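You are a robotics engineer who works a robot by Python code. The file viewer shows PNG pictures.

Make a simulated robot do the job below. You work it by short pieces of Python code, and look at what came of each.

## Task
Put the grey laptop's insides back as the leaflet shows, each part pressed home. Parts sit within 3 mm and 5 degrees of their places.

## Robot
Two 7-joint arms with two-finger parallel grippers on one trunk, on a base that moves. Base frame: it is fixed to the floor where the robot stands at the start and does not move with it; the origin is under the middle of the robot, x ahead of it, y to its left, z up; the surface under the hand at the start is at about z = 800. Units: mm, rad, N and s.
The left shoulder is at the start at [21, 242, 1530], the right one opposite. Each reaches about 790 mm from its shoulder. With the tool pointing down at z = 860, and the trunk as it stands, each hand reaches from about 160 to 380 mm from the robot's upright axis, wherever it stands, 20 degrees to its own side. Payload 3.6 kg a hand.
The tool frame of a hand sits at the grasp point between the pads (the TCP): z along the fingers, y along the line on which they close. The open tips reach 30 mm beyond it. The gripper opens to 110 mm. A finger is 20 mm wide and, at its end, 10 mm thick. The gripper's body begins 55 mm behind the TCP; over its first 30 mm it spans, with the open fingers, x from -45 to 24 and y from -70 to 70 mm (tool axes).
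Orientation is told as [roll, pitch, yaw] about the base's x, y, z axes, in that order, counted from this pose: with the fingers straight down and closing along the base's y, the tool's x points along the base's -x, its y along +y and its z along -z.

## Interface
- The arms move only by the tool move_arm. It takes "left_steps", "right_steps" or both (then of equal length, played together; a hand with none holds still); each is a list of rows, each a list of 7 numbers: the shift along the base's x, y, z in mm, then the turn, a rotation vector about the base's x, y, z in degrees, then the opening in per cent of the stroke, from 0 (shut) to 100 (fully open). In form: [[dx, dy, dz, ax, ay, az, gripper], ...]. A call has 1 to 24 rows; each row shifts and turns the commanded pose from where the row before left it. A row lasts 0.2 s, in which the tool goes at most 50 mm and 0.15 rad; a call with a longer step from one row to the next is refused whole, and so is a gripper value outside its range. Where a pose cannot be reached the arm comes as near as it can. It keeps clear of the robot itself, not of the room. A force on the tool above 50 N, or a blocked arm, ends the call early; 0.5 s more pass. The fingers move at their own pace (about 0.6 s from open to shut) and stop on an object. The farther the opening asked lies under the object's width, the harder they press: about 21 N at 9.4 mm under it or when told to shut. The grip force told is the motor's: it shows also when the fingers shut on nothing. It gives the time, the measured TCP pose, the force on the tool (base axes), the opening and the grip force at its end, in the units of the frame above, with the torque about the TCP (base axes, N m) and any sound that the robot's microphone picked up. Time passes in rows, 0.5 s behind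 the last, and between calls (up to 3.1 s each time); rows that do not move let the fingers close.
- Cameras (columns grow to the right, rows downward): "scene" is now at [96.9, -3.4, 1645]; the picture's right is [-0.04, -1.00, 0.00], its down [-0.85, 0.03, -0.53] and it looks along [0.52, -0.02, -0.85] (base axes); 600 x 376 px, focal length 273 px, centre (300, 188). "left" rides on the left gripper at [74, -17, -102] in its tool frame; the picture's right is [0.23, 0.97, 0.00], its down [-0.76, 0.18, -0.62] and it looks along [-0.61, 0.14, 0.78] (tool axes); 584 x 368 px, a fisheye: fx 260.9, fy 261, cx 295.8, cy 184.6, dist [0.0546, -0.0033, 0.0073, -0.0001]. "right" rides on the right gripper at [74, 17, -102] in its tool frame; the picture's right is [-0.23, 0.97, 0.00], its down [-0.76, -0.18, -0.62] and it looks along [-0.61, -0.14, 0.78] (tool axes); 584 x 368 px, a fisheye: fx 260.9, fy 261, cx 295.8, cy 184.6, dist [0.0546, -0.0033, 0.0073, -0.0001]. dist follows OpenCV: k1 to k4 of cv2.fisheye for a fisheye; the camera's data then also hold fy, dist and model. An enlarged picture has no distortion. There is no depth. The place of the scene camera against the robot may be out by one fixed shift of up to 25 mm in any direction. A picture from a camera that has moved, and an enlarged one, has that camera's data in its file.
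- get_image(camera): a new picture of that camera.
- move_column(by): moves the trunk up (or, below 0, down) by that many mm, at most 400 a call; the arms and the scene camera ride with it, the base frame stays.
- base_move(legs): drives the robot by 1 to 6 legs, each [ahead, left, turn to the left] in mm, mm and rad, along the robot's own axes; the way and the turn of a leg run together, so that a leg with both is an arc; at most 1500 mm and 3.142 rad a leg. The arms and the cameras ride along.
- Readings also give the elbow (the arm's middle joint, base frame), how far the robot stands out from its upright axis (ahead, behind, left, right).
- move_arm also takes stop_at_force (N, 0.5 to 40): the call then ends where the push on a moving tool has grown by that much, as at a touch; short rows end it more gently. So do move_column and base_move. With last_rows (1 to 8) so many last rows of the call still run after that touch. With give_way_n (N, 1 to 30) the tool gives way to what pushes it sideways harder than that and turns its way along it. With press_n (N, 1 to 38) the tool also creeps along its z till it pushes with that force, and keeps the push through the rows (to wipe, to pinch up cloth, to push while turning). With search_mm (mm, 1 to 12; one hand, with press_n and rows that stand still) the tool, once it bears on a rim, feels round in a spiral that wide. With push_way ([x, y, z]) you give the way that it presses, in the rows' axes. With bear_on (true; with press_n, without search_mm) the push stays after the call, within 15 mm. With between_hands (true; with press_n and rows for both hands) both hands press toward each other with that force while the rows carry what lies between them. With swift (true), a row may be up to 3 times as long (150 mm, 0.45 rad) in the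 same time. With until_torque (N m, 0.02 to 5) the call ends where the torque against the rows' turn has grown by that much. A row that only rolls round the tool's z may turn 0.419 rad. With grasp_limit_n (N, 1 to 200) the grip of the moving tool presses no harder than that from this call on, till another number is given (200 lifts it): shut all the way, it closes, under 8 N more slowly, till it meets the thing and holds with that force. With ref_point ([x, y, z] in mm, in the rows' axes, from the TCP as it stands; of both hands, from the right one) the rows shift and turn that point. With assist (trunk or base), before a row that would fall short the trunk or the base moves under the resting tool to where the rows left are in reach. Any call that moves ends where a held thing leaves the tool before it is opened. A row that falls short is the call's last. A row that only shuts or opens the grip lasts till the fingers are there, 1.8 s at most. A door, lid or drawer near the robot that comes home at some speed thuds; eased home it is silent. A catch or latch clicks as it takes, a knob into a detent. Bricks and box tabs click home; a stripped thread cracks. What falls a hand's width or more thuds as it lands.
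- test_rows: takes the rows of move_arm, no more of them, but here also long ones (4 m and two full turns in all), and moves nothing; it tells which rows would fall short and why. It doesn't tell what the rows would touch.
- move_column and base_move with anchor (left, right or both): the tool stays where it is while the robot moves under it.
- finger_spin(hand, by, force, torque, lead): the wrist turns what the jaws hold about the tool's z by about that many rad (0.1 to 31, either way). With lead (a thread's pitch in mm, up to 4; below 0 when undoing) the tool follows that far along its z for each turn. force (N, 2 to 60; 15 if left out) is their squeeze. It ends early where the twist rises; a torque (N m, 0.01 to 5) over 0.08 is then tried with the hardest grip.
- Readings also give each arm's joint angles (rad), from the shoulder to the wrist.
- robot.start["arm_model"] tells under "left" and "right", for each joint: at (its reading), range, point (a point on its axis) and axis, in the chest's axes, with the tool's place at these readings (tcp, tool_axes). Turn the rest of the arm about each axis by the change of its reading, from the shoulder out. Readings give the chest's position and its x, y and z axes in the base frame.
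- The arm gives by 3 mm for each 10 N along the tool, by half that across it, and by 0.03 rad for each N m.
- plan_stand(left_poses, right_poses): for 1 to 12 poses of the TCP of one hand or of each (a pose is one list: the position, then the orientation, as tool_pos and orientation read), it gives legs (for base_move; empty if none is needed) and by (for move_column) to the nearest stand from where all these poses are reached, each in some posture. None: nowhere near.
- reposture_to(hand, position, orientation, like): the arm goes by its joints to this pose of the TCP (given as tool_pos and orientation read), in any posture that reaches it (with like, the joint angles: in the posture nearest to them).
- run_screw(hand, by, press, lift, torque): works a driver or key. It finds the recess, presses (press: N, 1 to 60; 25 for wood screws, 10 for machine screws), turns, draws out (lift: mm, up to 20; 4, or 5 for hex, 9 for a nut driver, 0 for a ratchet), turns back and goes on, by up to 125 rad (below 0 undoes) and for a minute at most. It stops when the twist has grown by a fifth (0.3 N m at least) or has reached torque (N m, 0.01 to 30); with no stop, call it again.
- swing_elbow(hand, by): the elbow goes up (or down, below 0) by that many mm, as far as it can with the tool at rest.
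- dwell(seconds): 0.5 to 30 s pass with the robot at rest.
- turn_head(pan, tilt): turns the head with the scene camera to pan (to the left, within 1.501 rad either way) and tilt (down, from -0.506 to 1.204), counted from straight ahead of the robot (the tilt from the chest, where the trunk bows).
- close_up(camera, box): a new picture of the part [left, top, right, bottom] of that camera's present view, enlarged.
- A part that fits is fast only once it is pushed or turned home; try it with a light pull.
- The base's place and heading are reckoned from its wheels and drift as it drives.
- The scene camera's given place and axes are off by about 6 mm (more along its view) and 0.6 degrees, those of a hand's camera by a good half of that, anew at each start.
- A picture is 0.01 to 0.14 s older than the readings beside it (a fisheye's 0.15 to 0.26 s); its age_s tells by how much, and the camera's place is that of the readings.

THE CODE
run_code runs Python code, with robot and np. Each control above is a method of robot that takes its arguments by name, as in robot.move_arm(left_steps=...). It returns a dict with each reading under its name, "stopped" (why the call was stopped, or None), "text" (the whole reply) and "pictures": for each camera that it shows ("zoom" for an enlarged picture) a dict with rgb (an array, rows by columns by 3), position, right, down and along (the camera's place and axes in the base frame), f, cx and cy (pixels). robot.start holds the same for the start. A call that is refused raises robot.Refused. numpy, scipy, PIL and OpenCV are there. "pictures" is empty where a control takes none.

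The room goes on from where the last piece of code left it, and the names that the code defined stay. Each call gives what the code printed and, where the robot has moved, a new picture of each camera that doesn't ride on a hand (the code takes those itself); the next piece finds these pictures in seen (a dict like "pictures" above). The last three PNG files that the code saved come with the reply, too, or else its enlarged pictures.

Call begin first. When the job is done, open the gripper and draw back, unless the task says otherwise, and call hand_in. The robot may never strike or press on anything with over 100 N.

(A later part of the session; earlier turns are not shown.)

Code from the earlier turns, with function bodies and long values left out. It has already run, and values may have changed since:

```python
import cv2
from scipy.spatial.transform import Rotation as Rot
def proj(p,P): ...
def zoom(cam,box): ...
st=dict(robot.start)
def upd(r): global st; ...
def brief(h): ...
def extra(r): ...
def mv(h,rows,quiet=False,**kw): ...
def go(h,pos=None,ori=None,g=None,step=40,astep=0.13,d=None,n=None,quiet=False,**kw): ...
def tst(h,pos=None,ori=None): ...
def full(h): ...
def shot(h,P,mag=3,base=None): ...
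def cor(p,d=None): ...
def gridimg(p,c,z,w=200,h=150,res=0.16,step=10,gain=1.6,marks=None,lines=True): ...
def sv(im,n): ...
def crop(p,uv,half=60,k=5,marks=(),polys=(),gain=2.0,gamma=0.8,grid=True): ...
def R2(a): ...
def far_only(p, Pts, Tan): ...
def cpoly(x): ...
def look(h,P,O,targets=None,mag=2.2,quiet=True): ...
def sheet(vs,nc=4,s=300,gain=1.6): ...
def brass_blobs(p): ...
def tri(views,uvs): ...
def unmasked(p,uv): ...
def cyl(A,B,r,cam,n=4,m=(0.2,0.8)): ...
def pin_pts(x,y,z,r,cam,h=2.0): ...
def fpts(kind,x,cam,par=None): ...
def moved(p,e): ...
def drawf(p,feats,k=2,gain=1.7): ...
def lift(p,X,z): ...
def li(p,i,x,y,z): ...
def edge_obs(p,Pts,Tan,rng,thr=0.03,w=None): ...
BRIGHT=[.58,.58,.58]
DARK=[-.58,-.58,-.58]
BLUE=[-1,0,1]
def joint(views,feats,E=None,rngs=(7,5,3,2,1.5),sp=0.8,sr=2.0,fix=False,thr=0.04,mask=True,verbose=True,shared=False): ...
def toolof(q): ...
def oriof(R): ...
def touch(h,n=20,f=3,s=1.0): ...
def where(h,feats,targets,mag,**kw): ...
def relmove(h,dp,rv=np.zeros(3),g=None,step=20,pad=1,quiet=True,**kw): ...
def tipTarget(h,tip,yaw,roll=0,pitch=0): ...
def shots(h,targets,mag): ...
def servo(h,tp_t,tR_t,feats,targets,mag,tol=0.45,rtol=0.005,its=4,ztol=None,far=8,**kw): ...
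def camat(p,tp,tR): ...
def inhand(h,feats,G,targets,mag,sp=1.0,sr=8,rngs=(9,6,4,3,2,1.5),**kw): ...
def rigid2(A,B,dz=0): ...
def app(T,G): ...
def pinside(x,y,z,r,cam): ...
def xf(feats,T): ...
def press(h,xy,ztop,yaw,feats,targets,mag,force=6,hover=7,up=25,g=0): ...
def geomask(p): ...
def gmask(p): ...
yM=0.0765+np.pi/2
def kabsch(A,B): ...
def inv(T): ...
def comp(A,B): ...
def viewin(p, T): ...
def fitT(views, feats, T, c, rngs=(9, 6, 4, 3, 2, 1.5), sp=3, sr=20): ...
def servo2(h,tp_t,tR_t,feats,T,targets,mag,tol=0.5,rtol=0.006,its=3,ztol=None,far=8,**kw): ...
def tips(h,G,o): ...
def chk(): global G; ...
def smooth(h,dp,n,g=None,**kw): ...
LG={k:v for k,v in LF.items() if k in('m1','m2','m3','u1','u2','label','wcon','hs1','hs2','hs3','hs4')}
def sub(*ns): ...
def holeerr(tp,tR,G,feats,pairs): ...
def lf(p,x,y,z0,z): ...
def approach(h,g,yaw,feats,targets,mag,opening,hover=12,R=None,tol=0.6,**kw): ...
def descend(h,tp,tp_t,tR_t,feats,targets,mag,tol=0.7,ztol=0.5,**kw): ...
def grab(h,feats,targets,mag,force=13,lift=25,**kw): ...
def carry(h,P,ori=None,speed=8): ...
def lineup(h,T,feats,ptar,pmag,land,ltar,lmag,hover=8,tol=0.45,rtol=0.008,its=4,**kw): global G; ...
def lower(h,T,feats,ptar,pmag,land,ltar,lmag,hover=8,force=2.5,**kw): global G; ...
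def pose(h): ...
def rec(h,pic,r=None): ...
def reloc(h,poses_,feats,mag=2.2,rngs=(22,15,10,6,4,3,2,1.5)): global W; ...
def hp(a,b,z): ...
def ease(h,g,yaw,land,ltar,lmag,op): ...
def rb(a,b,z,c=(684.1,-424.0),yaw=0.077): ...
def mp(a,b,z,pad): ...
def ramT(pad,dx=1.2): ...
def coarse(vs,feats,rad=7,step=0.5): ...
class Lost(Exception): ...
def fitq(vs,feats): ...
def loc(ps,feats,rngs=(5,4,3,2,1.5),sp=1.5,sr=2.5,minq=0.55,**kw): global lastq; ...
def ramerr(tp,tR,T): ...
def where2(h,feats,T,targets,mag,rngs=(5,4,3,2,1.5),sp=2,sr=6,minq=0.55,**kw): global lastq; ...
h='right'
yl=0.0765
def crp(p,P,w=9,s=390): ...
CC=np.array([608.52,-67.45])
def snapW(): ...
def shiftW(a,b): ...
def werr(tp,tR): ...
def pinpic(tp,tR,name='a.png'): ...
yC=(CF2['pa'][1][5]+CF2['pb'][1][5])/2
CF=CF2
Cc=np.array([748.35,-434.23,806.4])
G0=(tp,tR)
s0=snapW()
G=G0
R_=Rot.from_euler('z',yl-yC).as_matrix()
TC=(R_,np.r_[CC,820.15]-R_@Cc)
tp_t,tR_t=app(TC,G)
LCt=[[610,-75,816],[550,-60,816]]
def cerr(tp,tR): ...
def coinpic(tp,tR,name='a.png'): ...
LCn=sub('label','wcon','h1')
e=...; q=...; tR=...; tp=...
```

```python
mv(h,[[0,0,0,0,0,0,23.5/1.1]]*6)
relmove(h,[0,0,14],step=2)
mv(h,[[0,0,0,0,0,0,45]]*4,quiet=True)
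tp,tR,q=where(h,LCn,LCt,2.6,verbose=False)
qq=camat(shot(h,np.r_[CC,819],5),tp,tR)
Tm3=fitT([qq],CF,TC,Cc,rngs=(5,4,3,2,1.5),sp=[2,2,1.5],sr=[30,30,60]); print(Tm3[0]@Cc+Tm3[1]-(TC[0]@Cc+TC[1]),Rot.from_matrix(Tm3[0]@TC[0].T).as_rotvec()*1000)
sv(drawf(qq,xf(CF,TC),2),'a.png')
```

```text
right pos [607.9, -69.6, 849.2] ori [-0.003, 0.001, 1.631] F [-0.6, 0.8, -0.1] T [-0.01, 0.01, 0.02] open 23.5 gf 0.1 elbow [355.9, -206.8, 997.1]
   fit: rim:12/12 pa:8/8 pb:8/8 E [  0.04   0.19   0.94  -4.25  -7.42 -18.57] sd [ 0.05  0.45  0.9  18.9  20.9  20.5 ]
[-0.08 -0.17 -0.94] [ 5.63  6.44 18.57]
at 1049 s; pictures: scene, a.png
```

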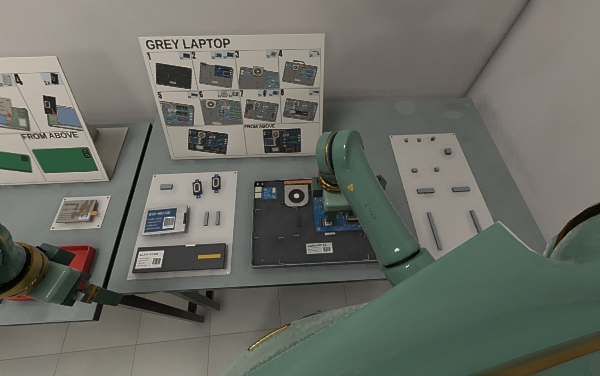

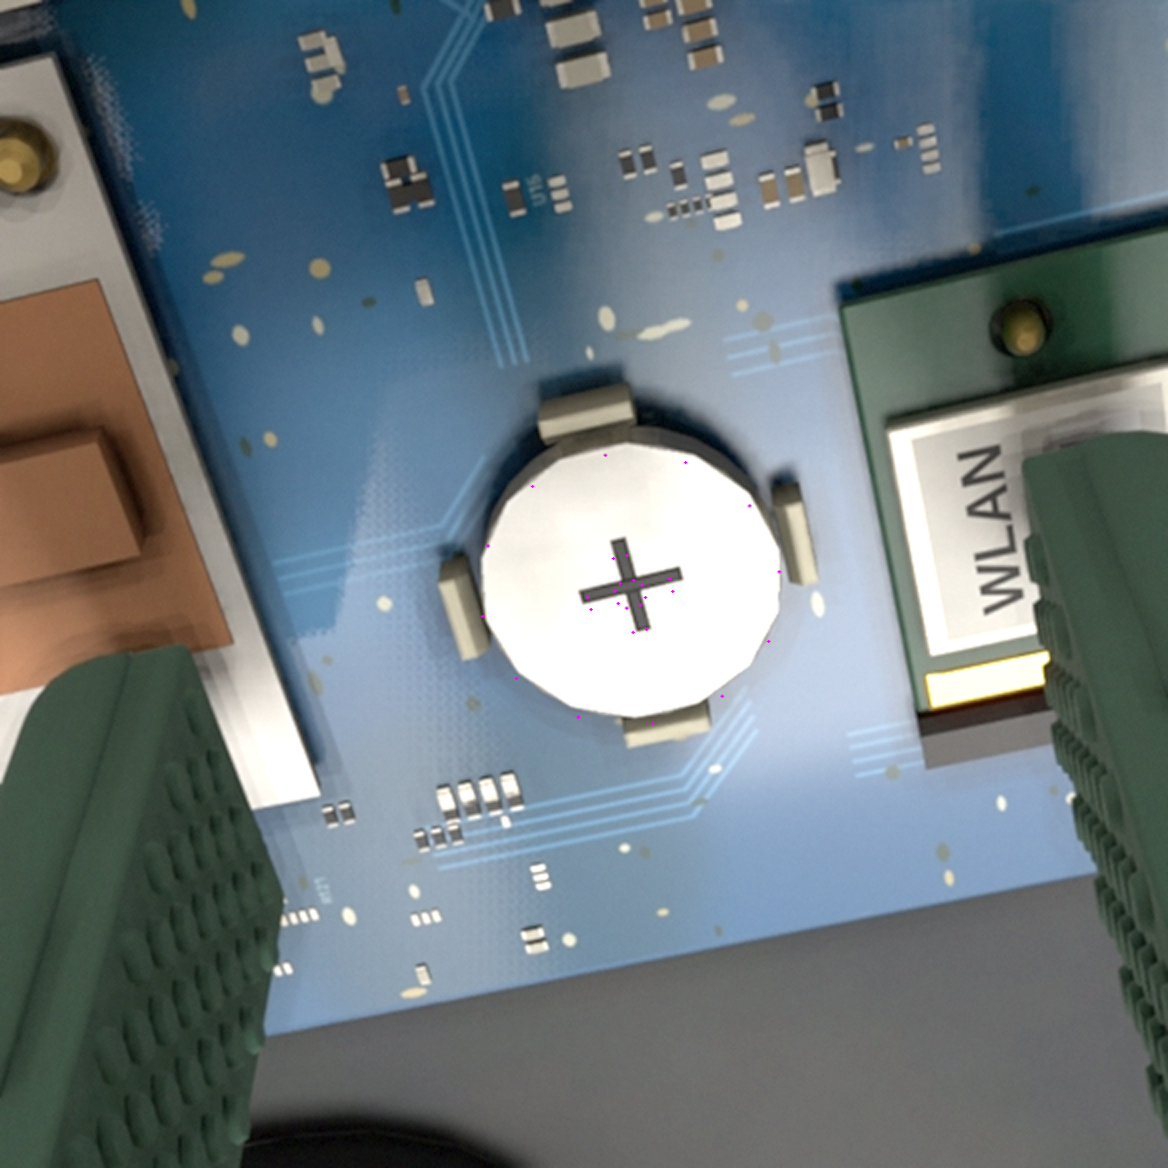

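```python
mv(h,[[0,0,0,0,0,0,0]]*6,grasp_limit_n=16,quiet=True)
q=press(h,CC,820.0,yM,LCn,LCt,2.6,force=6)
sv(np.hstack([drawf(v,LCn,1) for v in q]),'a.png')
```

```text
fit: wcon:36/36 h1:24/24 label:32/32 E [-0.01  0.86 -1.43  0.23 -1.63  2.96] sd [0.1  0.18 0.31 2.   1.84 1.3 ]
   coarse [ 1.  -0.5] inliers 92 92
   err [ 0.5   0.04 -0.6 ] [0.7 4.8 0.8]
  >> heard: snap | stopped in row 15 (right hand): the force on the tool changed by as much as was asked; the commanded pose now lies on the row's line, as far along as the tool got
right pos [606.9, -69.3, 848.3] ori [-0.001, 0.006, 1.639] F [-0.3, -0.5, 1.7] T [0.0, -0.02, 0.03] open 0.0 gf 0.4 elbow [354.1, -208.0, 998.4]
tip [608.3  -67.21 819.74]
right pos [607.0, -69.4, 848.2] ori [-0.001, 0.004, 1.641] F [-1.3, 0.9, 3.5] T [0.0, 0.04, 0.04] open 0.0 gf 0.9 elbow [354.1, -208.0, 998.4]
tip after [608.4  -67.31 819.7 ]
at 1063 s; pictures: scene, a.png
```

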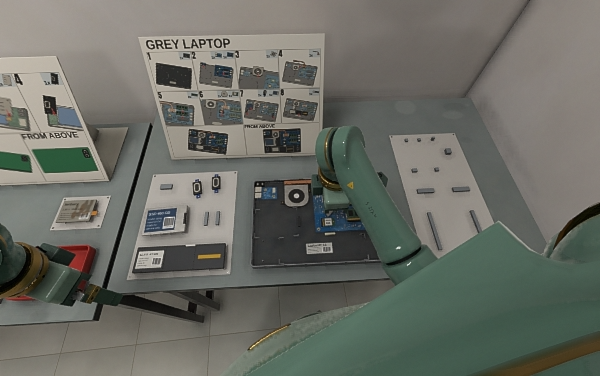

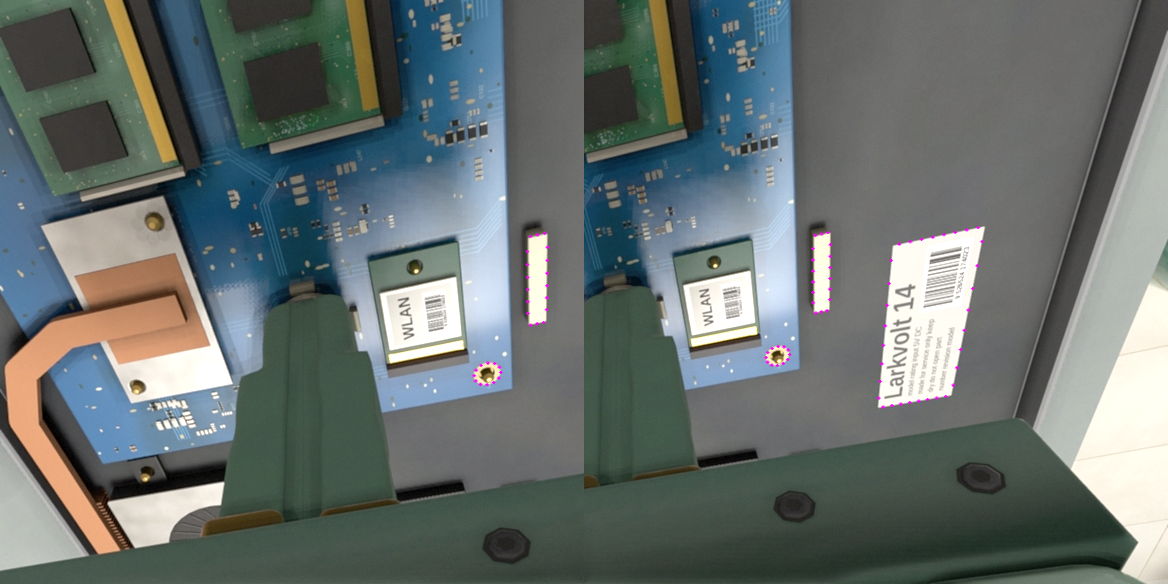

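```python
go(h,[600,-100,930],g=60,quiet=True)
print(tst(h,[520,-290,950],[0,0,0.5])); go(h,[520,-290,950],[0,0,0.5])
print(brief('left')); print(st.get('text','')[-900:] if isinstance(st,dict) else '')
a=zoom('scene',[235,92,330,152]); b=zoom('scene',[150,92,245,152]); c=zoom('scene',[120,165,250,285])
sv(cv2.resize(np.hstack([b['rgb'],a['rgb']]),None,fx=1.2,fy=1.2,interpolation=cv2.INTER_CUBIC),'a.png'); sv(c['rgb'],'b.png')
```

```text
every row is in reach
right pos [518.9, -290.7, 949.4] ori [0.01, -0.002, 0.493] F [0.6, 0.2, 0.6] T [-0.01, 0.0, 0.01] open 65.6 gf 0.1 elbow [249.2, -328.6, 1033.5]
left pos [399.8, 374.8, 941.5] ori [0.001, 0.004, -0.245] F [-0.2, 0.8, -0.5] T [-0.03, 0.0, -0.02] open 109.8 gf 0.1 elbow [117.2, 412.2, 1084.8]
[0.001, 0.004, -0.245]
left_wrist_force: [-0.2, 0.8, -0.5]
left_ft_torque: [-0.03, 0.0, -0.02]
left_opening: 109.8
left_grasp_force: 0.1
left_joint angles: [0.4, 0.71, -0.578, 1.981, 1.625, -2.276, 0.782]
left_elbow: [117.2, 412.2, 1084.8]
right_tool_pos: [518.9, -290.7, 949.4]
right_orientation: [0.01, -0.002, 0.493]
right_wrist_force: [0.6, 0.2, 0.6]
right_ft_torque: [-0.01, 0.0, 0.01]
right_opening: 65.6
right_grasp_force: 0.1
right_joint angles: [-0.485, 0.059, 0.628, 2.508, 2.318, 2.798, 1.588]
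right_elbow: [249.2, -328.6, 1033.5]
right joints allow a turn about the tool's z of: [1.571, -5.236]
trunk travel left (down, up): [-424.0, 339.0]
robot x, y, heading: [204.6, -39.8, 0.519]
stands out: [431.0, 323.0, 511.0, 434.0]
chest position: [220.1, -26.4, 1310.7]
chest axes: [[0.8694, 0.4906, -0.0597], [-0.4914, 0.8709, 0.0001], [0.0521, 0.0292, 0.9982]]
head pan, tilt: [-0.499, 1.052]
at 1066 s; pictures: scene, a.png, b.png
```

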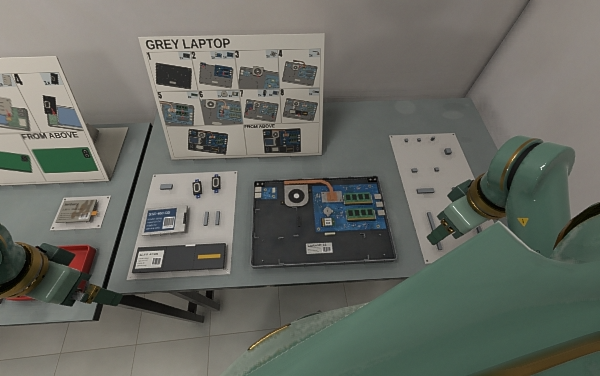

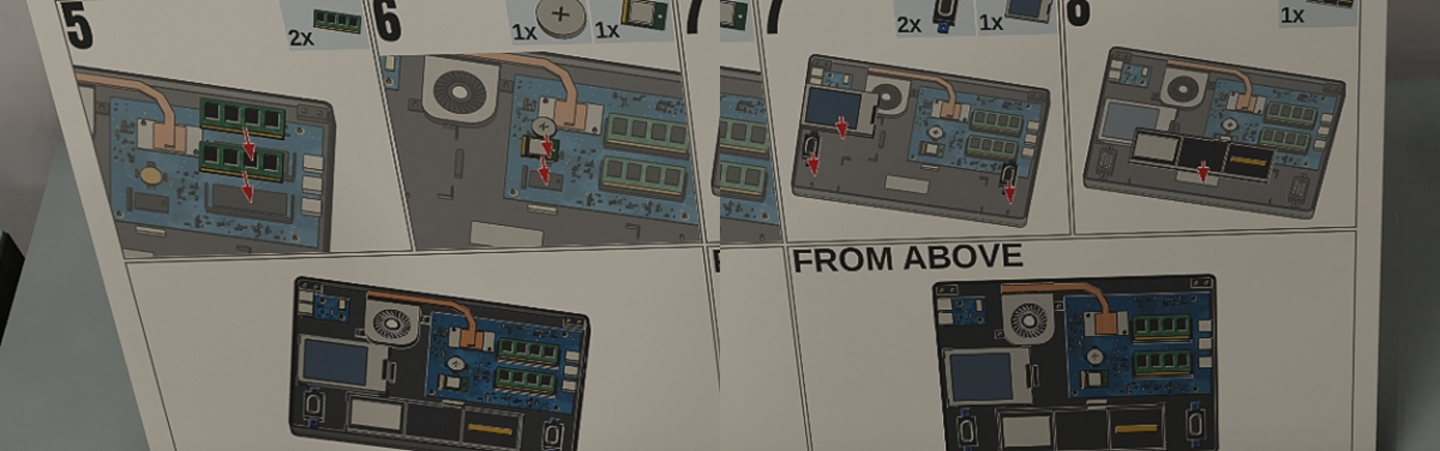

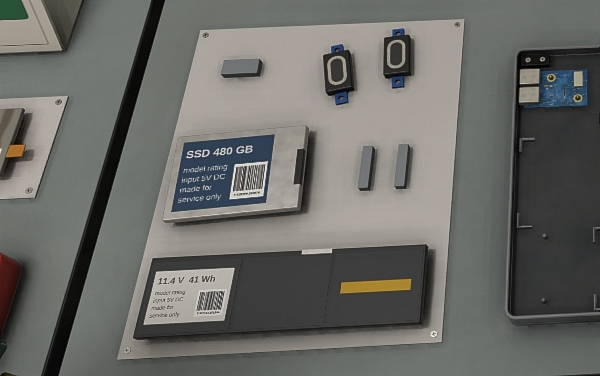

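```python
r=upd(robot.base_move(legs=[[0,0,-0.45]])); print(r['stopped'],extra(r))
r=upd(robot.turn_head(pan=0.0,tilt=1.05))
print(brief('left')); print(brief('right')); print([l for l in r['text'].split('\n') if 'heading' in l])
h='left'
for P_,y_ in [([560,20,885],0),([560,20,885],-0.8),([520,-60,885],-0.8),([520,-60,885],-1.5),([528,-192,850],0.076),([528,-192,850],-1.495),([507,83,850],0.076),([507,83,850],-1.495),([668,272,840],0),([683,223,840],0)]:
    print(P_,y_,tst(h,P_,[0,0,y_]))
```

```text
None 
left pos [557.8, 251.9, 942.5] ori [-0.001, 0.002, -0.688] F [0.5, 1.1, 0.1] T [0.02, 0.02, -0.02] open 109.8 gf 0.0 elbow [317.4, 404.4, 1083.4]
right pos [378.9, -401.0, 948.7] ori [0.008, 0.0, 0.055] F [-0.7, -0.2, -0.1] T [-0.01, 0.02, 0.02] open 65.6 gf 0.0 elbow [125.2, -321.7, 1031.7]
['robot x, y, heading: [203.7, -35.7, 0.071]']
[560, 20, 885] 0 every row is in reach
[560, 20, 885] -0.8 every row is in reach
[520, -60, 885] -0.8 every row is in reach
[520, -60, 885] -1.5 every row is in reach
[528, -192, 850] 0.076 left hand would fall short: row 8 (row 8: the arm would meet the robot's body; short by 10.0 mm and 0.017 rad; the last pose is in reach with the trunk moved by -150.0 mm; with assist the robot looks for a place from which the rows are in reach)
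[528, -192, 850] -1.495 left hand would fall short: row 8 (row 8: the arm would meet the robot's body; short by 10.0 mm and 0.017 rad; the last pose is in reach with the trunk moved by -50.0 mm; with assist the robot looks for a place from which the rows are in reach)
[507, 83, 850] 0.076 every row is in reach
[507, 83, 850] -1.495 every row is in reach
[668, 272, 840] 0 every row is in reach
[683, 223, 840] 0 every row is in reach
at 1069 s; pictures: scene
```

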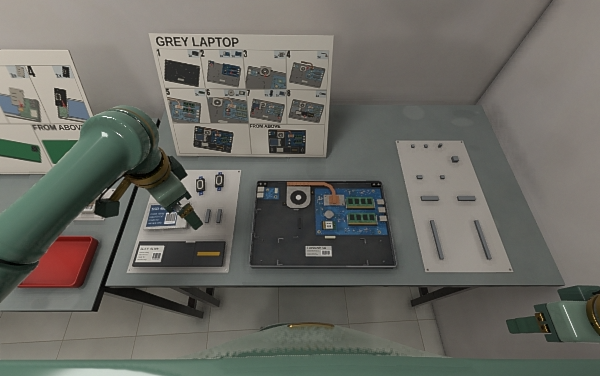

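```python
r=upd(robot.base_move(legs=[[0,0,-0.16]])); print(r['stopped'],extra(r))
r=upd(robot.turn_head(pan=0.12,tilt=1.05))
for P_,y_ in [([528,-192,845],0.076),([528,-192,845],-1.495),([507,83,845],0.076),([668,272,835],0.1),([683,223,835],0),([578,327,835],0),([578,327,835],-1.57),([487,270,835],-1.57),([487,270,835],0),([515,-55,840],-1.5),([515,-55,840],0.076)]:
    print(P_,y_,tst(h,P_,[0,0,y_]))
LLf=sub('label','wcon','h1','kL1','kL2','sFRx','sFRy','sBRx','sBRy','sBLx','sBLy','sFLx','sFLy','bFLx','bFLy','bBLx','bBLy','Fhub','Fdisc')
mv(h,[[0,0,0,0,0,0,80]]*3,quiet=True)
q=reloc(h,[([560,20,890],[0,0,0.0]),([540,-10,890],[0,0,-0.8])],LLf)
sv(drawf(q,LLf,2),'a.png')
```

```text
None 
[528, -192, 845] 0.076 every row is in reach
[528, -192, 845] -1.495 every row is in reach
[507, 83, 845] 0.076 every row is in reach
[668, 272, 835] 0.1 every row is in reach
[683, 223, 835] 0 every row is in reach
[578, 327, 835] 0 every row is in reach
[578, 327, 835] -1.57 every row is in reach
[487, 270, 835] -1.57 every row is in reach
[487, 270, 835] 0 every row is in reach
[515, -55, 840] -1.5 every row is in reach
[515, -55, 840] 0.076 every row is in reach
   fit: label:32/32 wcon:18/18 kL1:12/12 kL2:12/12 sFRx:10/10 sFRy:5/10 sBLx:5/10 sBLy:9/10 sBRx:10/10 sBRy:10/10 bFLx:10/10 bFLy:10/10 bBLx:10/10 bBLy:10/10 h1:12/12 Fdisc:12/12 Fhub:12/12 E [-0.53  0.41  0.34 -1.06 -3.81 -4.05] sd [0.11 0.13 0.08 1.43 1.31 0.49]
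   coarse [ 0.  -2.5] inliers 206 210
   fit: label:24/24 wcon:18/18 kL1:12/12 sBRx:10/10 sBRy:10/10 bFLx:10/10 bFLy:10/10 bBLx:10/10 bBLy:10/10 h1:12/12 E [-0.26  0.3   0.68 -1.69 -0.05 -4.51] sd [0.22 0.15 0.13 1.85 2.79 0.7 ]
   coarse [ 0. -3.] inliers 131 131
[[-0.55 -2.09  0.35]
 [-0.27 -2.7   0.68]] [-4.05 -4.51]
at 1078 s; pictures: scene, a.png
```

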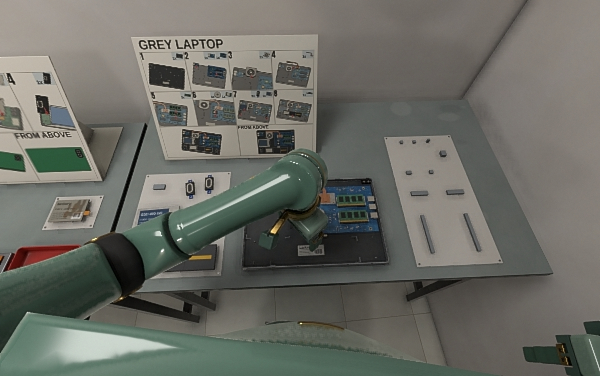

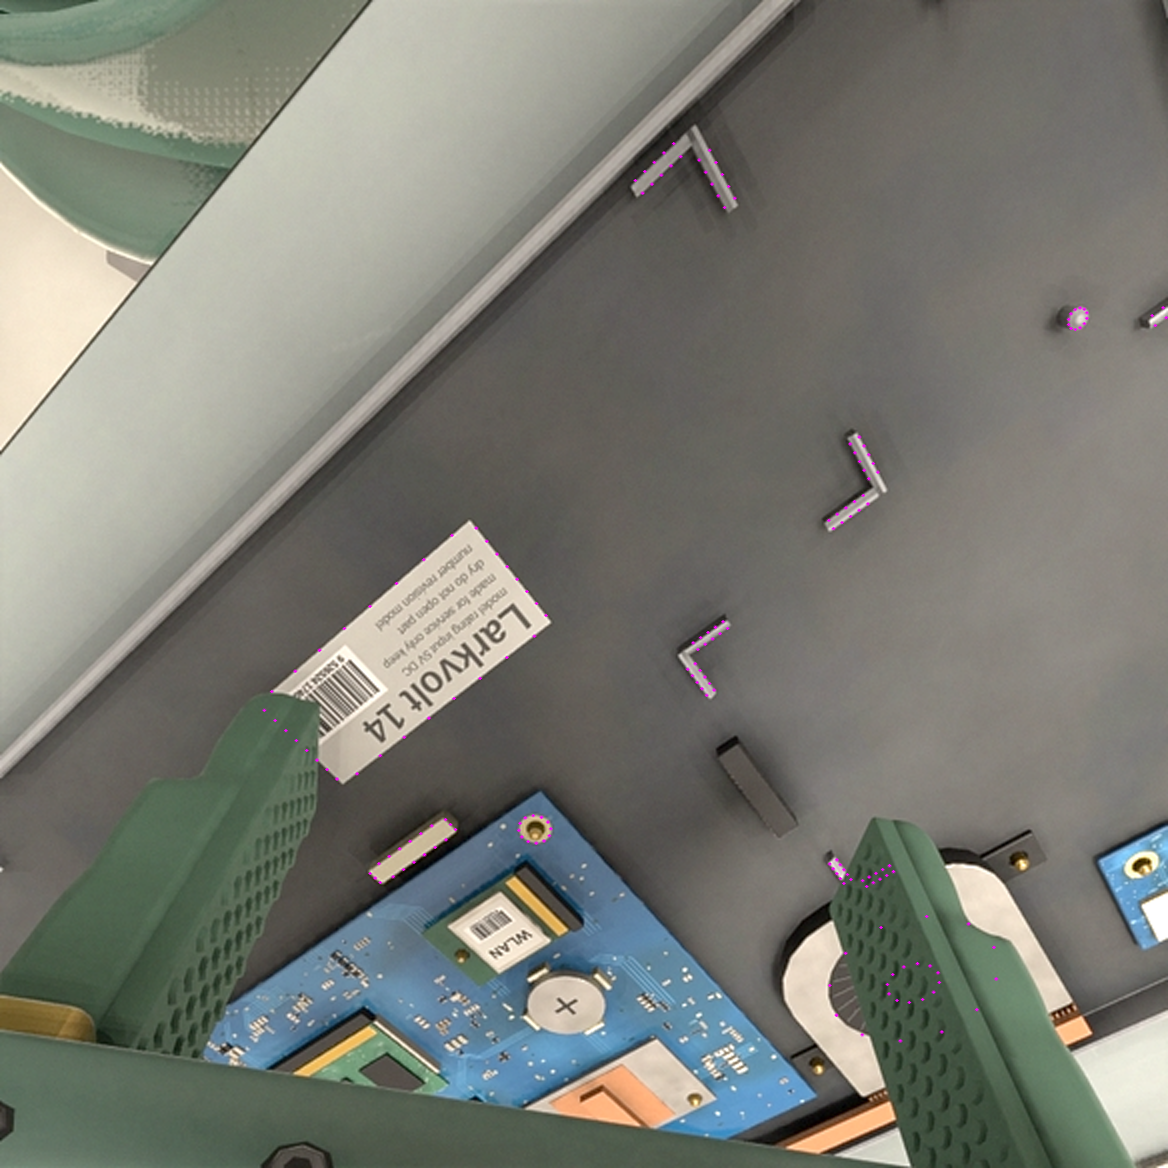

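```python
VSp=[]
go(h,[600,150,900],[0,0,0],quiet=True)
for Pp,Oo in [([660,248,885],[0,0,0.0]),([650,215,880],[0,0,0.55]),([655,285,880],[0,0,-0.7]),([620,250,880],[0,0,-1.4]),([680,250,880],[0,0,0.0])]:
    v=look(h,Pp,Oo,[[676,248,815]],mag=2.4)
    if v: VSp.append(cor(v[0]))
print(len(VSp))
sv(np.hstack([gridimg(p,[676,248],815,96,96,0.16,10,lines=False) for p in VSp[:2]]),'a.png')
sv(np.hstack([gridimg(p,[676,248],815,96,96,0.16,10,lines=False) for p in VSp[2:4]]),'b.png')
```

```text
5
at 1092 s; pictures: scene, a.png, b.png
```

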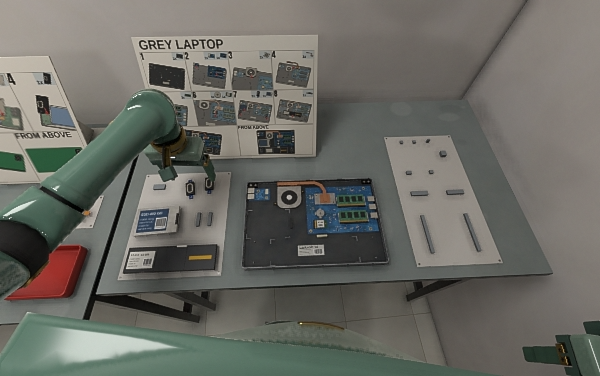

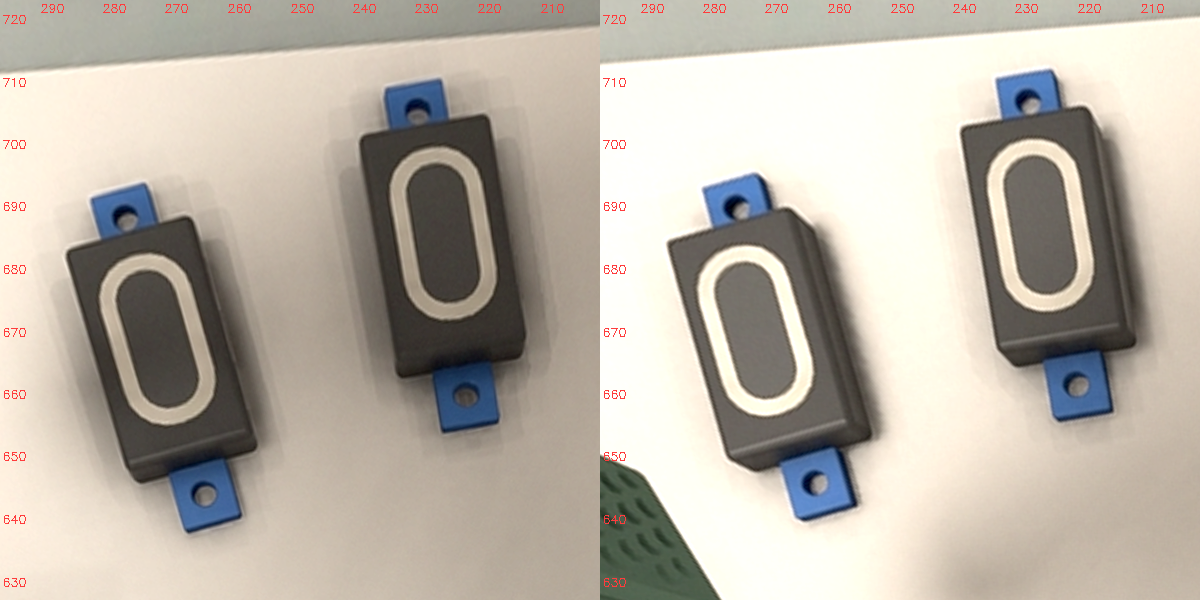

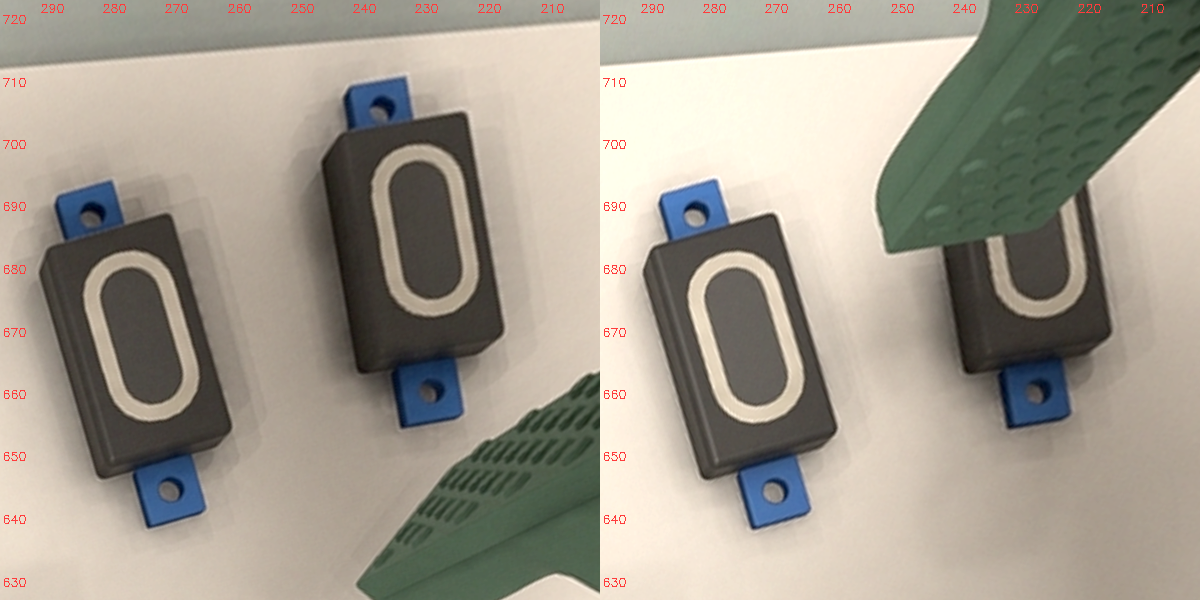

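```python
def spk(c,yaw,zt,ze,tag=''):
    c=np.array(c,float); P=lambda a,z:np.r_[c+R2(yaw)@[a,0],z]; pr=[3,3,3,0.5,0.5,0.04]
    return {tag+'ro':['r',np.r_[P(0,zt),13,15,yaw],pr,{'n':(5,1),'sides':'LR','m':0.9},BRIGHT],
            tag+'ri':['r',np.r_[P(0,zt),13,10,yaw],pr,{'n':(5,1),'sides':'LR','m':0.9},DARK],
            tag+'re':['r',np.r_[P(0,zt),28,2,yaw],pr,{'n':(1,3),'sides':'FB','m':0.9},BRIGHT],
            tag+'rj':['r',np.r_[P(0,zt),23,1.5,yaw],pr,{'n':(1,3),'sides':'FB','m':0.9},DARK],
            tag+'eF':['r',np.r_[P(23.5,ze),10,9,yaw],pr,{'n':(3,4),'sides':'FLR','m':0.6},BLUE],
            tag+'eB':['r',np.r_[P(-23.5,ze),10,9,yaw],pr,{'n':(3,4),'sides':'BLR','m':0.6},BLUE]}
ims=[]
for z_ in (806,808,810,812,814):
    g_=[gridimg(p,[662,270],z_,40,60,0.16,10,lines=False).astype(float) for p in VSp[:4]]
    ims.append((sum(g_)/4).astype(np.uint8))
sv(np.hstack(ims),'a.png')
```

```text
at 1092 s; pictures: a.png
```

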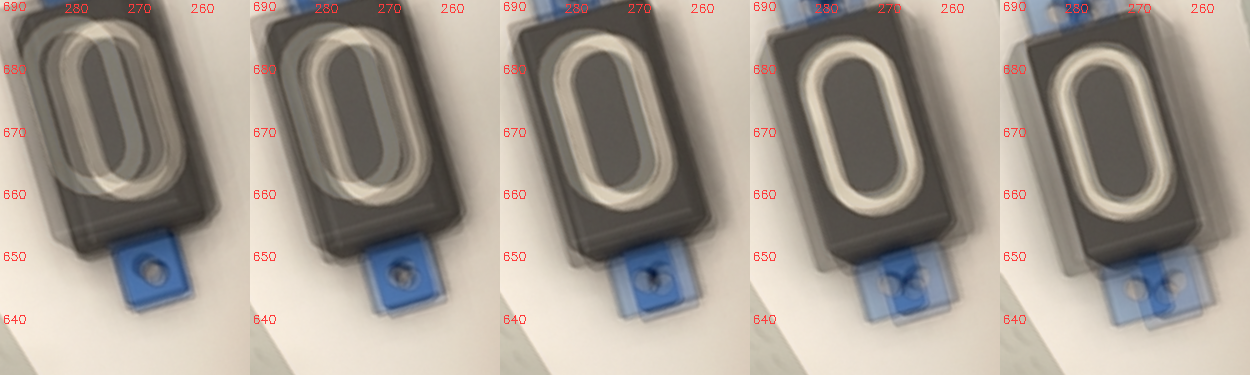

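```python
SA=spk([670.6,273.2],0.24,813,806.5,'A'); SB=spk([687.5,228.0],0.15,813,806.5,'B')
allS={**SA,**SB}
vv=[]
for p in VSp:
    try: vv.append(loc([p],allS,minq=0.3,sp=1.5,sr=1.5,rngs=(5,4,3,2))[0])
    except Exception as e: print('x',e)
S2,E_,vs2=joint(vv,allS,rngs=(4,3,2,1.5,1.5),sp=0.8,sr=1.5)
sv(np.hstack([crop(dict(rgb=drawf(p,S2,2)),(proj(p,[678,250,810])[0]+0.5)*2,290,1,gain=1.1,gamma=1,grid=False) for p in vs2[:2]]),'a.png')
```

```text
fit: Aro:8/10 Ari:8/10 Are:3/6 Arj:2/6 AeF:4/6 AeB:4/7 Bro:8/10 Bri:6/10 Bre:3/6 Brj:3/6 BeF:6/8 BeB:6/8 E [ 1.8   0.21 -3.22 -0.07 -0.03 -0.49] sd [0.17 0.12 0.28 1.44 1.44 1.25]
   coarse [-0.5  2.5] inliers 79 104
   fit: Aro:9/10 Ari:8/10 Are:5/6 Arj:0/6 AeF:4/6 AeB:7/7 Bro:9/10 Bri:9/10 Bre:3/6 Brj:3/6 BeF:6/8 BeB:7/8 E [ 1.72  1.12 -2.79 -0.31  0.27 -0.25] sd [0.18 0.16 0.3  1.43 1.42 1.26]
   coarse [-2.   1.5] inliers 87 104
   fit: Aro:9/10 Ari:7/10 Are:3/6 Arj:1/6 AeF:4/7 AeB:5/7 Bro:10/10 Bri:9/10 Bre:4/6 Brj:3/6 BeF:7/9 BeB:7/7 E [ 1.25 -1.26 -2.18  0.26 -0.13 -0.19] sd [0.17 0.15 0.32 1.41 1.45 1.24]
   coarse [-1.  1.] inliers 84 104
   fit: Aro:9/10 Ari:8/10 Are:3/6 Arj:3/6 AeF:7/10 AeB:5/7 Bro:7/7 Bri:7/8 Bre:3/6 Brj:3/6 BeB:7/7 E [ 2.05 -1.48 -3.74  0.29 -0.02 -0.67] sd [0.17 0.16 0.34 1.42 1.47 1.29]
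   coarse [-1.   1.5] inliers 68 104
   fit: Aro:6/10 Ari:8/10 Are:2/6 Arj:3/6 AeF:2/6 AeB:5/7 Bro:10/10 Bri:5/10 Bre:3/6 Brj:3/6 BeF:6/8 BeB:6/8 E [ 2.    0.54 -4.09 -0.1  -0.16  0.03] sd [0.14 0.11 0.26 1.46 1.45 1.22]
   coarse [-1.5  2. ] inliers 77 104
Aro [670.575, 273.288, 812.722, 13.0, 14.831, 0.278] 5 inl 1.00 med 0.12
Ari [670.584, 273.257, 812.779, 13.0, 9.718, 0.271] 5 inl 1.00 med 0.05
Are [670.661, 273.214, 812.665, 27.515, 2.0, 0.231] 5 inl 1.00 med 0.07
Arj [670.765, 273.24, 812.498, 22.375, 1.5, 0.234] 5 inl 1.00 med 0.09
AeF [693.327, 279.79, 806.562, 10.002, 9.713, 0.255] 5 inl 0.94 med 0.20
AeB [648.001, 266.824, 806.37, 10.0, 9.993, 0.269] 5 inl 1.00 med 0.20
Bro [687.527, 227.84, 812.746, 13.0, 14.909, 0.17] 5 inl 1.00 med 0.12
Bri [687.53, 227.816, 812.821, 13.0, 9.675, 0.166] 5 inl 0.98 med 0.07
Bre [687.501, 228.0, 812.601, 27.588, 2.0, 0.145] 5 inl 1.00 med 0.10
Brj [687.785, 228.041, 812.185, 22.392, 1.5, 0.145] 5 inl 1.00 med 0.11
BeF [710.613, 231.76, 806.809, 9.999, 9.632, 0.168] 4 inl 0.95 med 0.12
BeB [664.234, 223.846, 806.325, 10.002, 9.878, 0.16] 5 inl 0.98 med 0.16
at 1092 s; pictures: a.png
```

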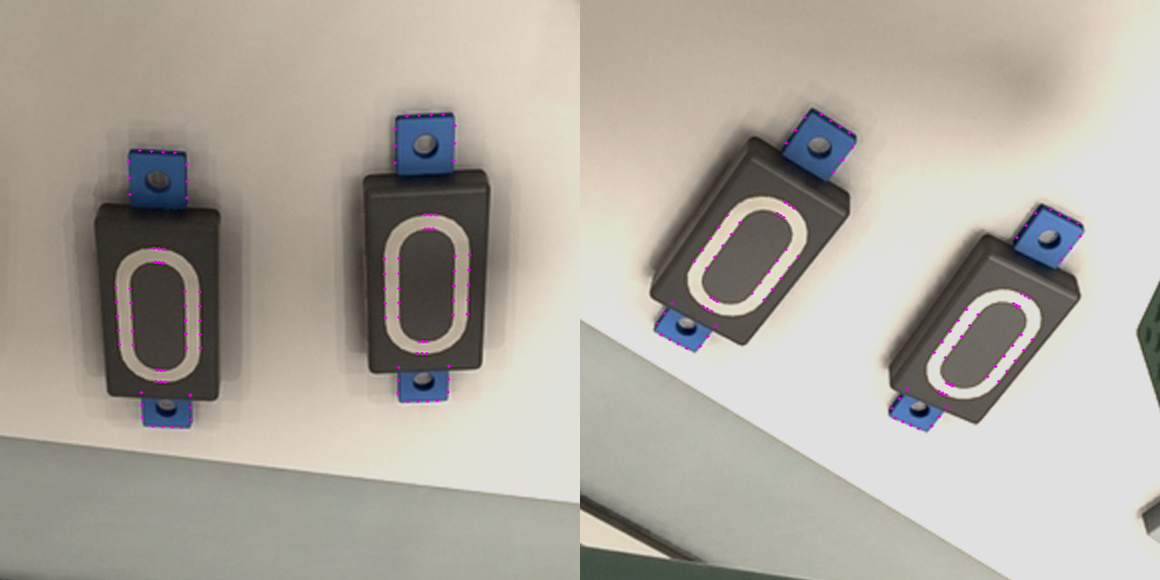

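```python
Ein=np.array([np.r_[np.array(v['position'])-np.array(p['position']),0,0,0] for v,p in zip(vs2,VSp)]); m_=Ein[:,:3].mean(0); print(Ein[:,:3].round(2))
S3={k:[f_[0],np.r_[f_[1][:3]-m_,f_[1][3:]],[6,6,6]+list(f_[2][3:]),f_[3],f_[4]] for k,f_ in S2.items()}
Ein[:,:3]-=m_
S3,E_,vs3=joint(VSp,S3,E=Ein,rngs=(5,4,3,2,1.5,1.5,1.5),sp=0.8,sr=1.5); print(E_.round(2))
cA=S3['Aro'][1][:2]; zE=np.mean([S3[k][1][2] for k in ('AeF','AeB','BeF','BeB')])
ims=[]
for t_ in 'AB':
    for e_ in ('eF','eB'):
        for p in (vs3[0],vs3[2]): ims.append(gridimg(p,S3[t_+e_][1][:2],zE,14,14,0.047,2,marks=[S3[t_+e_][1][:2]],lines=False))
sv(np.vstack([np.hstack(ims[:4]),np.hstack(ims[4:])]),'a.png')
```

```text
[[ 1.23  2.71 -3.14]
 [-0.23  2.5  -2.78]
 [ 0.22 -0.17 -2.1 ]
 [ 1.09  0.18 -3.55]
 [ 0.51  2.46 -4.18]]
Aro [670.025, 271.697, 813.962, 13.0, 14.987, 0.28] 5 inl 1.00 med 0.14
Ari [670.032, 271.674, 814.033, 13.0, 9.81, 0.274] 5 inl 1.00 med 0.07
Are [670.651, 271.802, 814.639, 27.678, 2.0, 0.223] 5 inl 1.00 med 0.06
Arj [670.754, 271.831, 814.483, 22.491, 1.5, 0.229] 5 inl 1.00 med 0.09
AeF [693.992, 278.56, 807.697, 10.007, 9.95, 0.265] 5 inl 1.00 med 0.21
AeB [647.999, 265.386, 807.61, 9.998, 10.183, 0.276] 5 inl 1.00 med 0.14
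Bro [687.049, 225.812, 814.049, 13.0, 15.048, 0.173] 5 inl 1.00 med 0.12
Bri [687.048, 225.793, 814.143, 13.0, 9.739, 0.164] 5 inl 1.00 med 0.09
Bre [687.327, 226.517, 815.079, 27.662, 2.0, 0.139] 5 inl 1.00 med 0.07
Brj [687.446, 226.536, 814.964, 22.4, 1.5, 0.141] 5 inl 1.00 med 0.09
BeF [711.464, 229.955, 807.998, 10.003, 9.816, 0.173] 4 inl 0.95 med 0.10
BeB [664.362, 221.904, 807.774, 10.0, 10.045, 0.164] 5 inl 0.94 med 0.13
[[ 0.6   0.82  0.18  0.22  0.1  -0.14]
 [-0.71 -0.06  0.27  0.09  0.27  0.3 ]
 [-0.41 -0.91  1.   -0.25 -0.24 -0.69]
 [ 0.39 -0.53 -0.25  0.17 -0.06 -0.29]
 [ 0.02  0.7  -0.87  0.   -0.03  0.69]]
at 1092 s; pictures: a.png
```

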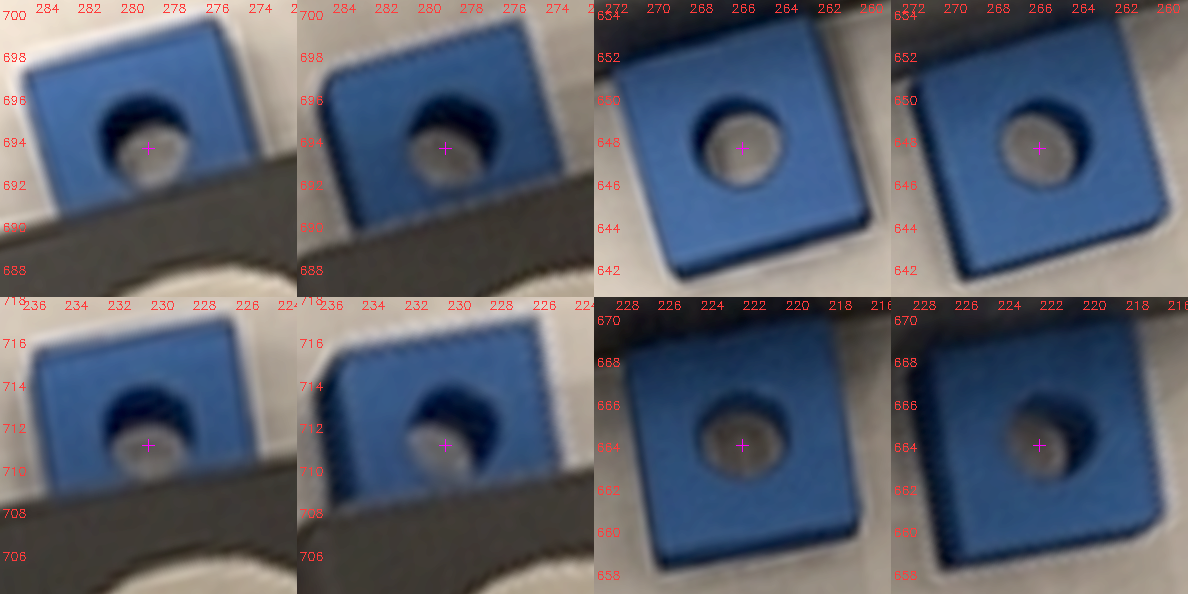

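```python
S4={k:S3[k] for k in S3 if k[1]=='r'}
for t_ in 'AB':
    for e_,dd in (('eF',[0.3,0.2]),('eB',[0.2,0.1])):
        S4[t_+'h'+e_[1]]=['c',np.r_[S3[t_+e_][1][:2]+dd,808.2,2.1],[3,3,3,0.3],{'n':12},[0.2,-0.3,-0.93]]
for k in S4:
    if k[1]=='r': S4[k][2]=[6,6,6,0.5,0.5,0.04]
S4,E_,vs4=joint(VSp,S4,E=E_,rngs=(2,1.5,1.5,1.5,1.5,1.2,1.2),sp=0.8,sr=1.5); print(E_.round(2))
for t_ in 'AB':
    a,b=S4[t_+'hF'][1],S4[t_+'hB'][1]; print(t_,np.linalg.norm(a[:2]-b[:2]),np.arctan2(a[1]-b[1],a[0]-b[0]),(a+b)/2)
ims=[]
for t_ in 'AB':
    for e_ in ('hF','hB'):
        for p in (vs4[1],vs4[2]): ims.append(gridimg(p,S4[t_+e_][1][:2],S4[t_+e_][1][2],14,14,0.047,2,marks=fpts('c',S4[t_+e_][1],None)[0][::2],lines=False))
sv(np.vstack([np.hstack(ims[:4]),np.hstack(ims[4:])]),'a.png')
```

```text
Aro [670.02, 271.716, 813.41, 13.0, 15.026, 0.28] 5 inl 1.00 med 0.14
Ari [670.026, 271.693, 813.477, 13.0, 9.831, 0.274] 5 inl 1.00 med 0.10
Are [670.983, 271.876, 813.962, 27.786, 2.001, 0.213] 5 inl 1.00 med 0.07
Arj [671.046, 271.899, 813.865, 22.554, 1.5, 0.221] 5 inl 1.00 med 0.09
Bro [687.069, 225.694, 813.397, 13.0, 15.097, 0.173] 5 inl 1.00 med 0.11
Bri [687.066, 225.678, 813.497, 13.0, 9.761, 0.164] 5 inl 1.00 med 0.11
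Bre [687.569, 226.549, 814.664, 27.709, 2.0, 0.133] 5 inl 1.00 med 0.12
Brj [687.695, 226.57, 814.526, 22.423, 1.5, 0.137] 5 inl 1.00 med 0.10
AhF [694.26, 278.643, 807.874, 1.967] 5 inl 0.90 med 0.17
AhB [648.211, 265.493, 807.536, 2.2] 5 inl 0.98 med 0.11
BhF [712.065, 229.97, 807.843, 1.924] 4 inl 0.83 med 0.17
BhB [664.607, 221.836, 807.874, 2.104] 5 inl 0.92 med 0.21
[[ 0.57  0.78  0.16  0.34  0.   -0.25]
 [-0.84 -0.45  0.52  0.   -0.05  0.08]
 [-0.39 -0.65  0.92 -0.35 -0.16 -0.52]
 [ 0.49 -0.33 -0.4   0.12 -0.02 -0.13]
 [ 0.12  0.69 -1.   -0.05  0.16  0.77]]
A 47.89003372941588 0.27816594993961513 [671.24 272.07 807.7    2.08]
B 48.15003186382848 0.1697278087258739 [688.34 225.9  807.86   2.01]
at 1092 s; pictures: a.png
```

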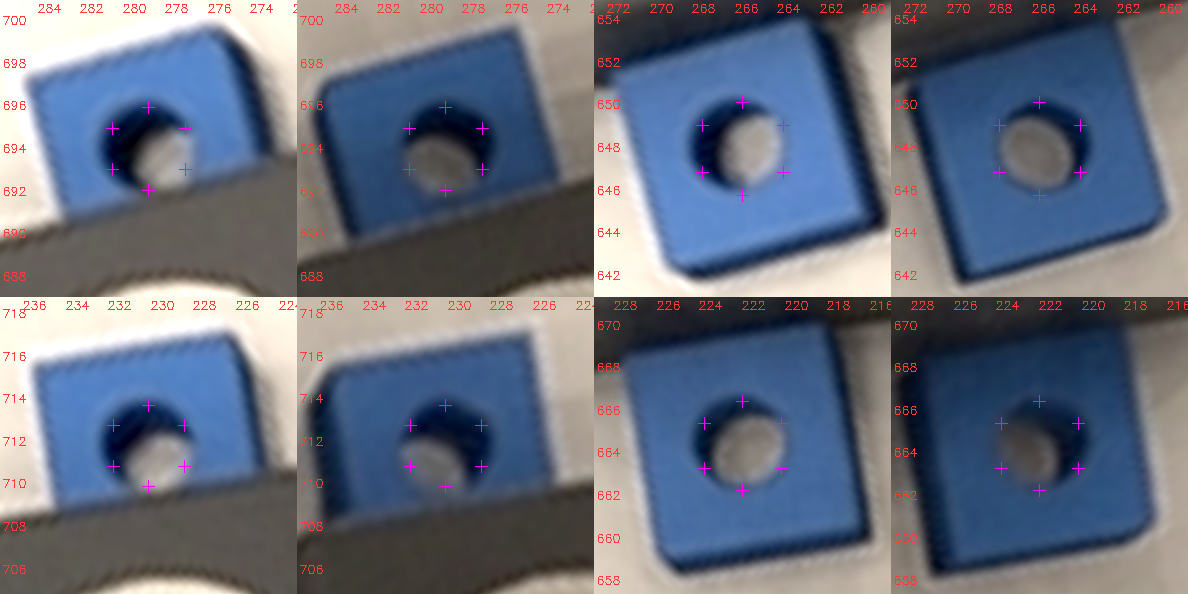

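```python
def spk2(c,yaw):
    c=np.array(c,float); P=lambda a,z:np.r_[c+R2(yaw)@[a,0],z]; pr=[3,3,3,0.5,0.5,0.04]; zt=813.45
    return {'ro':['r',np.r_[P(0,zt),13,15.05,yaw],pr,{'n':(6,1),'sides':'LR','m':0.9},BRIGHT],
            'ri':['r',np.r_[P(0,zt),13,9.8,yaw],pr,{'n':(6,1),'sides':'LR','m':0.9},DARK],
            're':['r',np.r_[P(0,zt),27.85,2,yaw],pr,{'n':(1,3),'sides':'FB','m':0.9},BRIGHT],
            'rj':['r',np.r_[P(0,zt),22.6,1.5,yaw],pr,{'n':(1,3),'sides':'FB','m':0.9},DARK],
            'hF':['c',np.r_[P(24,807.8),2.12],[3,3,3,0.3],{'n':12},[0.2,-0.3,-0.93]],
            'hB':['c',np.r_[P(-24,807.8),2.12],[3,3,3,0.3],{'n':12},[0.2,-0.3,-0.93]]}
cA,yA=np.array([671.3,272.07]),0.278; cB,yB=np.array([688.35,225.9]),0.1697
SA,SB=spk2(cA,yA),spk2(cB,yB)
LSL=sub('kL1','kL2','sBLx','sBLy','sBRx','sBRy','bFLx','bFLy','bBLx','bBLy','label','sFLx','sFLy')
LSR=sub('kR1','kR2','bFRx','bFRy','bBRx','bBRy','label','h2','wcon')
go(h,[600,150,900],[0,0,0],quiet=True)
QL=[];QR=[]
for Pp,Oo in [([515,75,875],[0,0,0.076]),([510,60,875],[0,0,-1.2])]:
    v=look(h,Pp,Oo,[[507,70,815]],mag=2.4)
    if v: QL.append(loc(v,LSL)[0])
for Pp,Oo in [([535,-180,875],[0,0,-1.0]),([535,-185,875],[0,0,0.076])]:
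    v=look(h,Pp,Oo,[[528,-175,815]],mag=2.4)
    if v: QR.append(loc(v,LSR)[0])
sv(np.hstack([gridimg(p,[507,85],824,80,90,0.14,10) for p in QL]),'a.png')
sv(np.hstack([gridimg(p,[528,-193],824,80,90,0.14,10) for p in QR]),'b.png')
```

```text
fit: label:9/9 kL1:12/12 kL2:12/12 sFLx:10/10 sFLy:5/10 sBLx:10/10 sBLy:5/10 bFLx:10/10 bFLy:10/10 bBLx:10/10 bBLy:5/10 E [ 0.38 -0.04  0.27 -0.56  0.77 -0.38] sd [0.11 0.13 0.15 1.7  1.85 0.81]
   coarse [-0.5 -1. ] inliers 104 113
   fit: label:19/19 kL1:12/12 kL2:12/12 sFLy:3/3 sBLx:9/10 sBLy:5/10 sBRx:5/10 sBRy:10/10 bFLx:5/10 bFLy:10/10 bBLx:0/10 bBLy:10/10 E [ 0.3  -0.15  0.05 -0.02 -0.37  0.81] sd [0.13 0.1  0.18 1.59 2.   0.79]
   coarse [-1.  0.] inliers 115 127
   fit: label:6/6 kR1:12/12 kR2:12/12 bFRx:10/10 bFRy:10/10 bBRx:10/10 bBRy:10/10 h2:12/12 E [ 0.12  0.27 -0.09 -1.53 -1.06  0.32] sd [0.13 0.14 0.13 1.97 2.09 1.11]
   coarse [1. 0.] inliers 81 81
   fit: label:12/12 wcon:15/15 kR1:12/12 kR2:12/12 bFRx:9/10 bFRy:10/10 bBRx:2/10 bBRy:6/10 h2:12/12 E [ 0.17  0.62 -0.53 -0.08 -0.6  -0.71] sd [0.14 0.1  0.22 1.59 2.03 0.89]
   coarse [ 1.  -0.5] inliers 99 103
at 1104 s; pictures: scene, a.png, b.png
```

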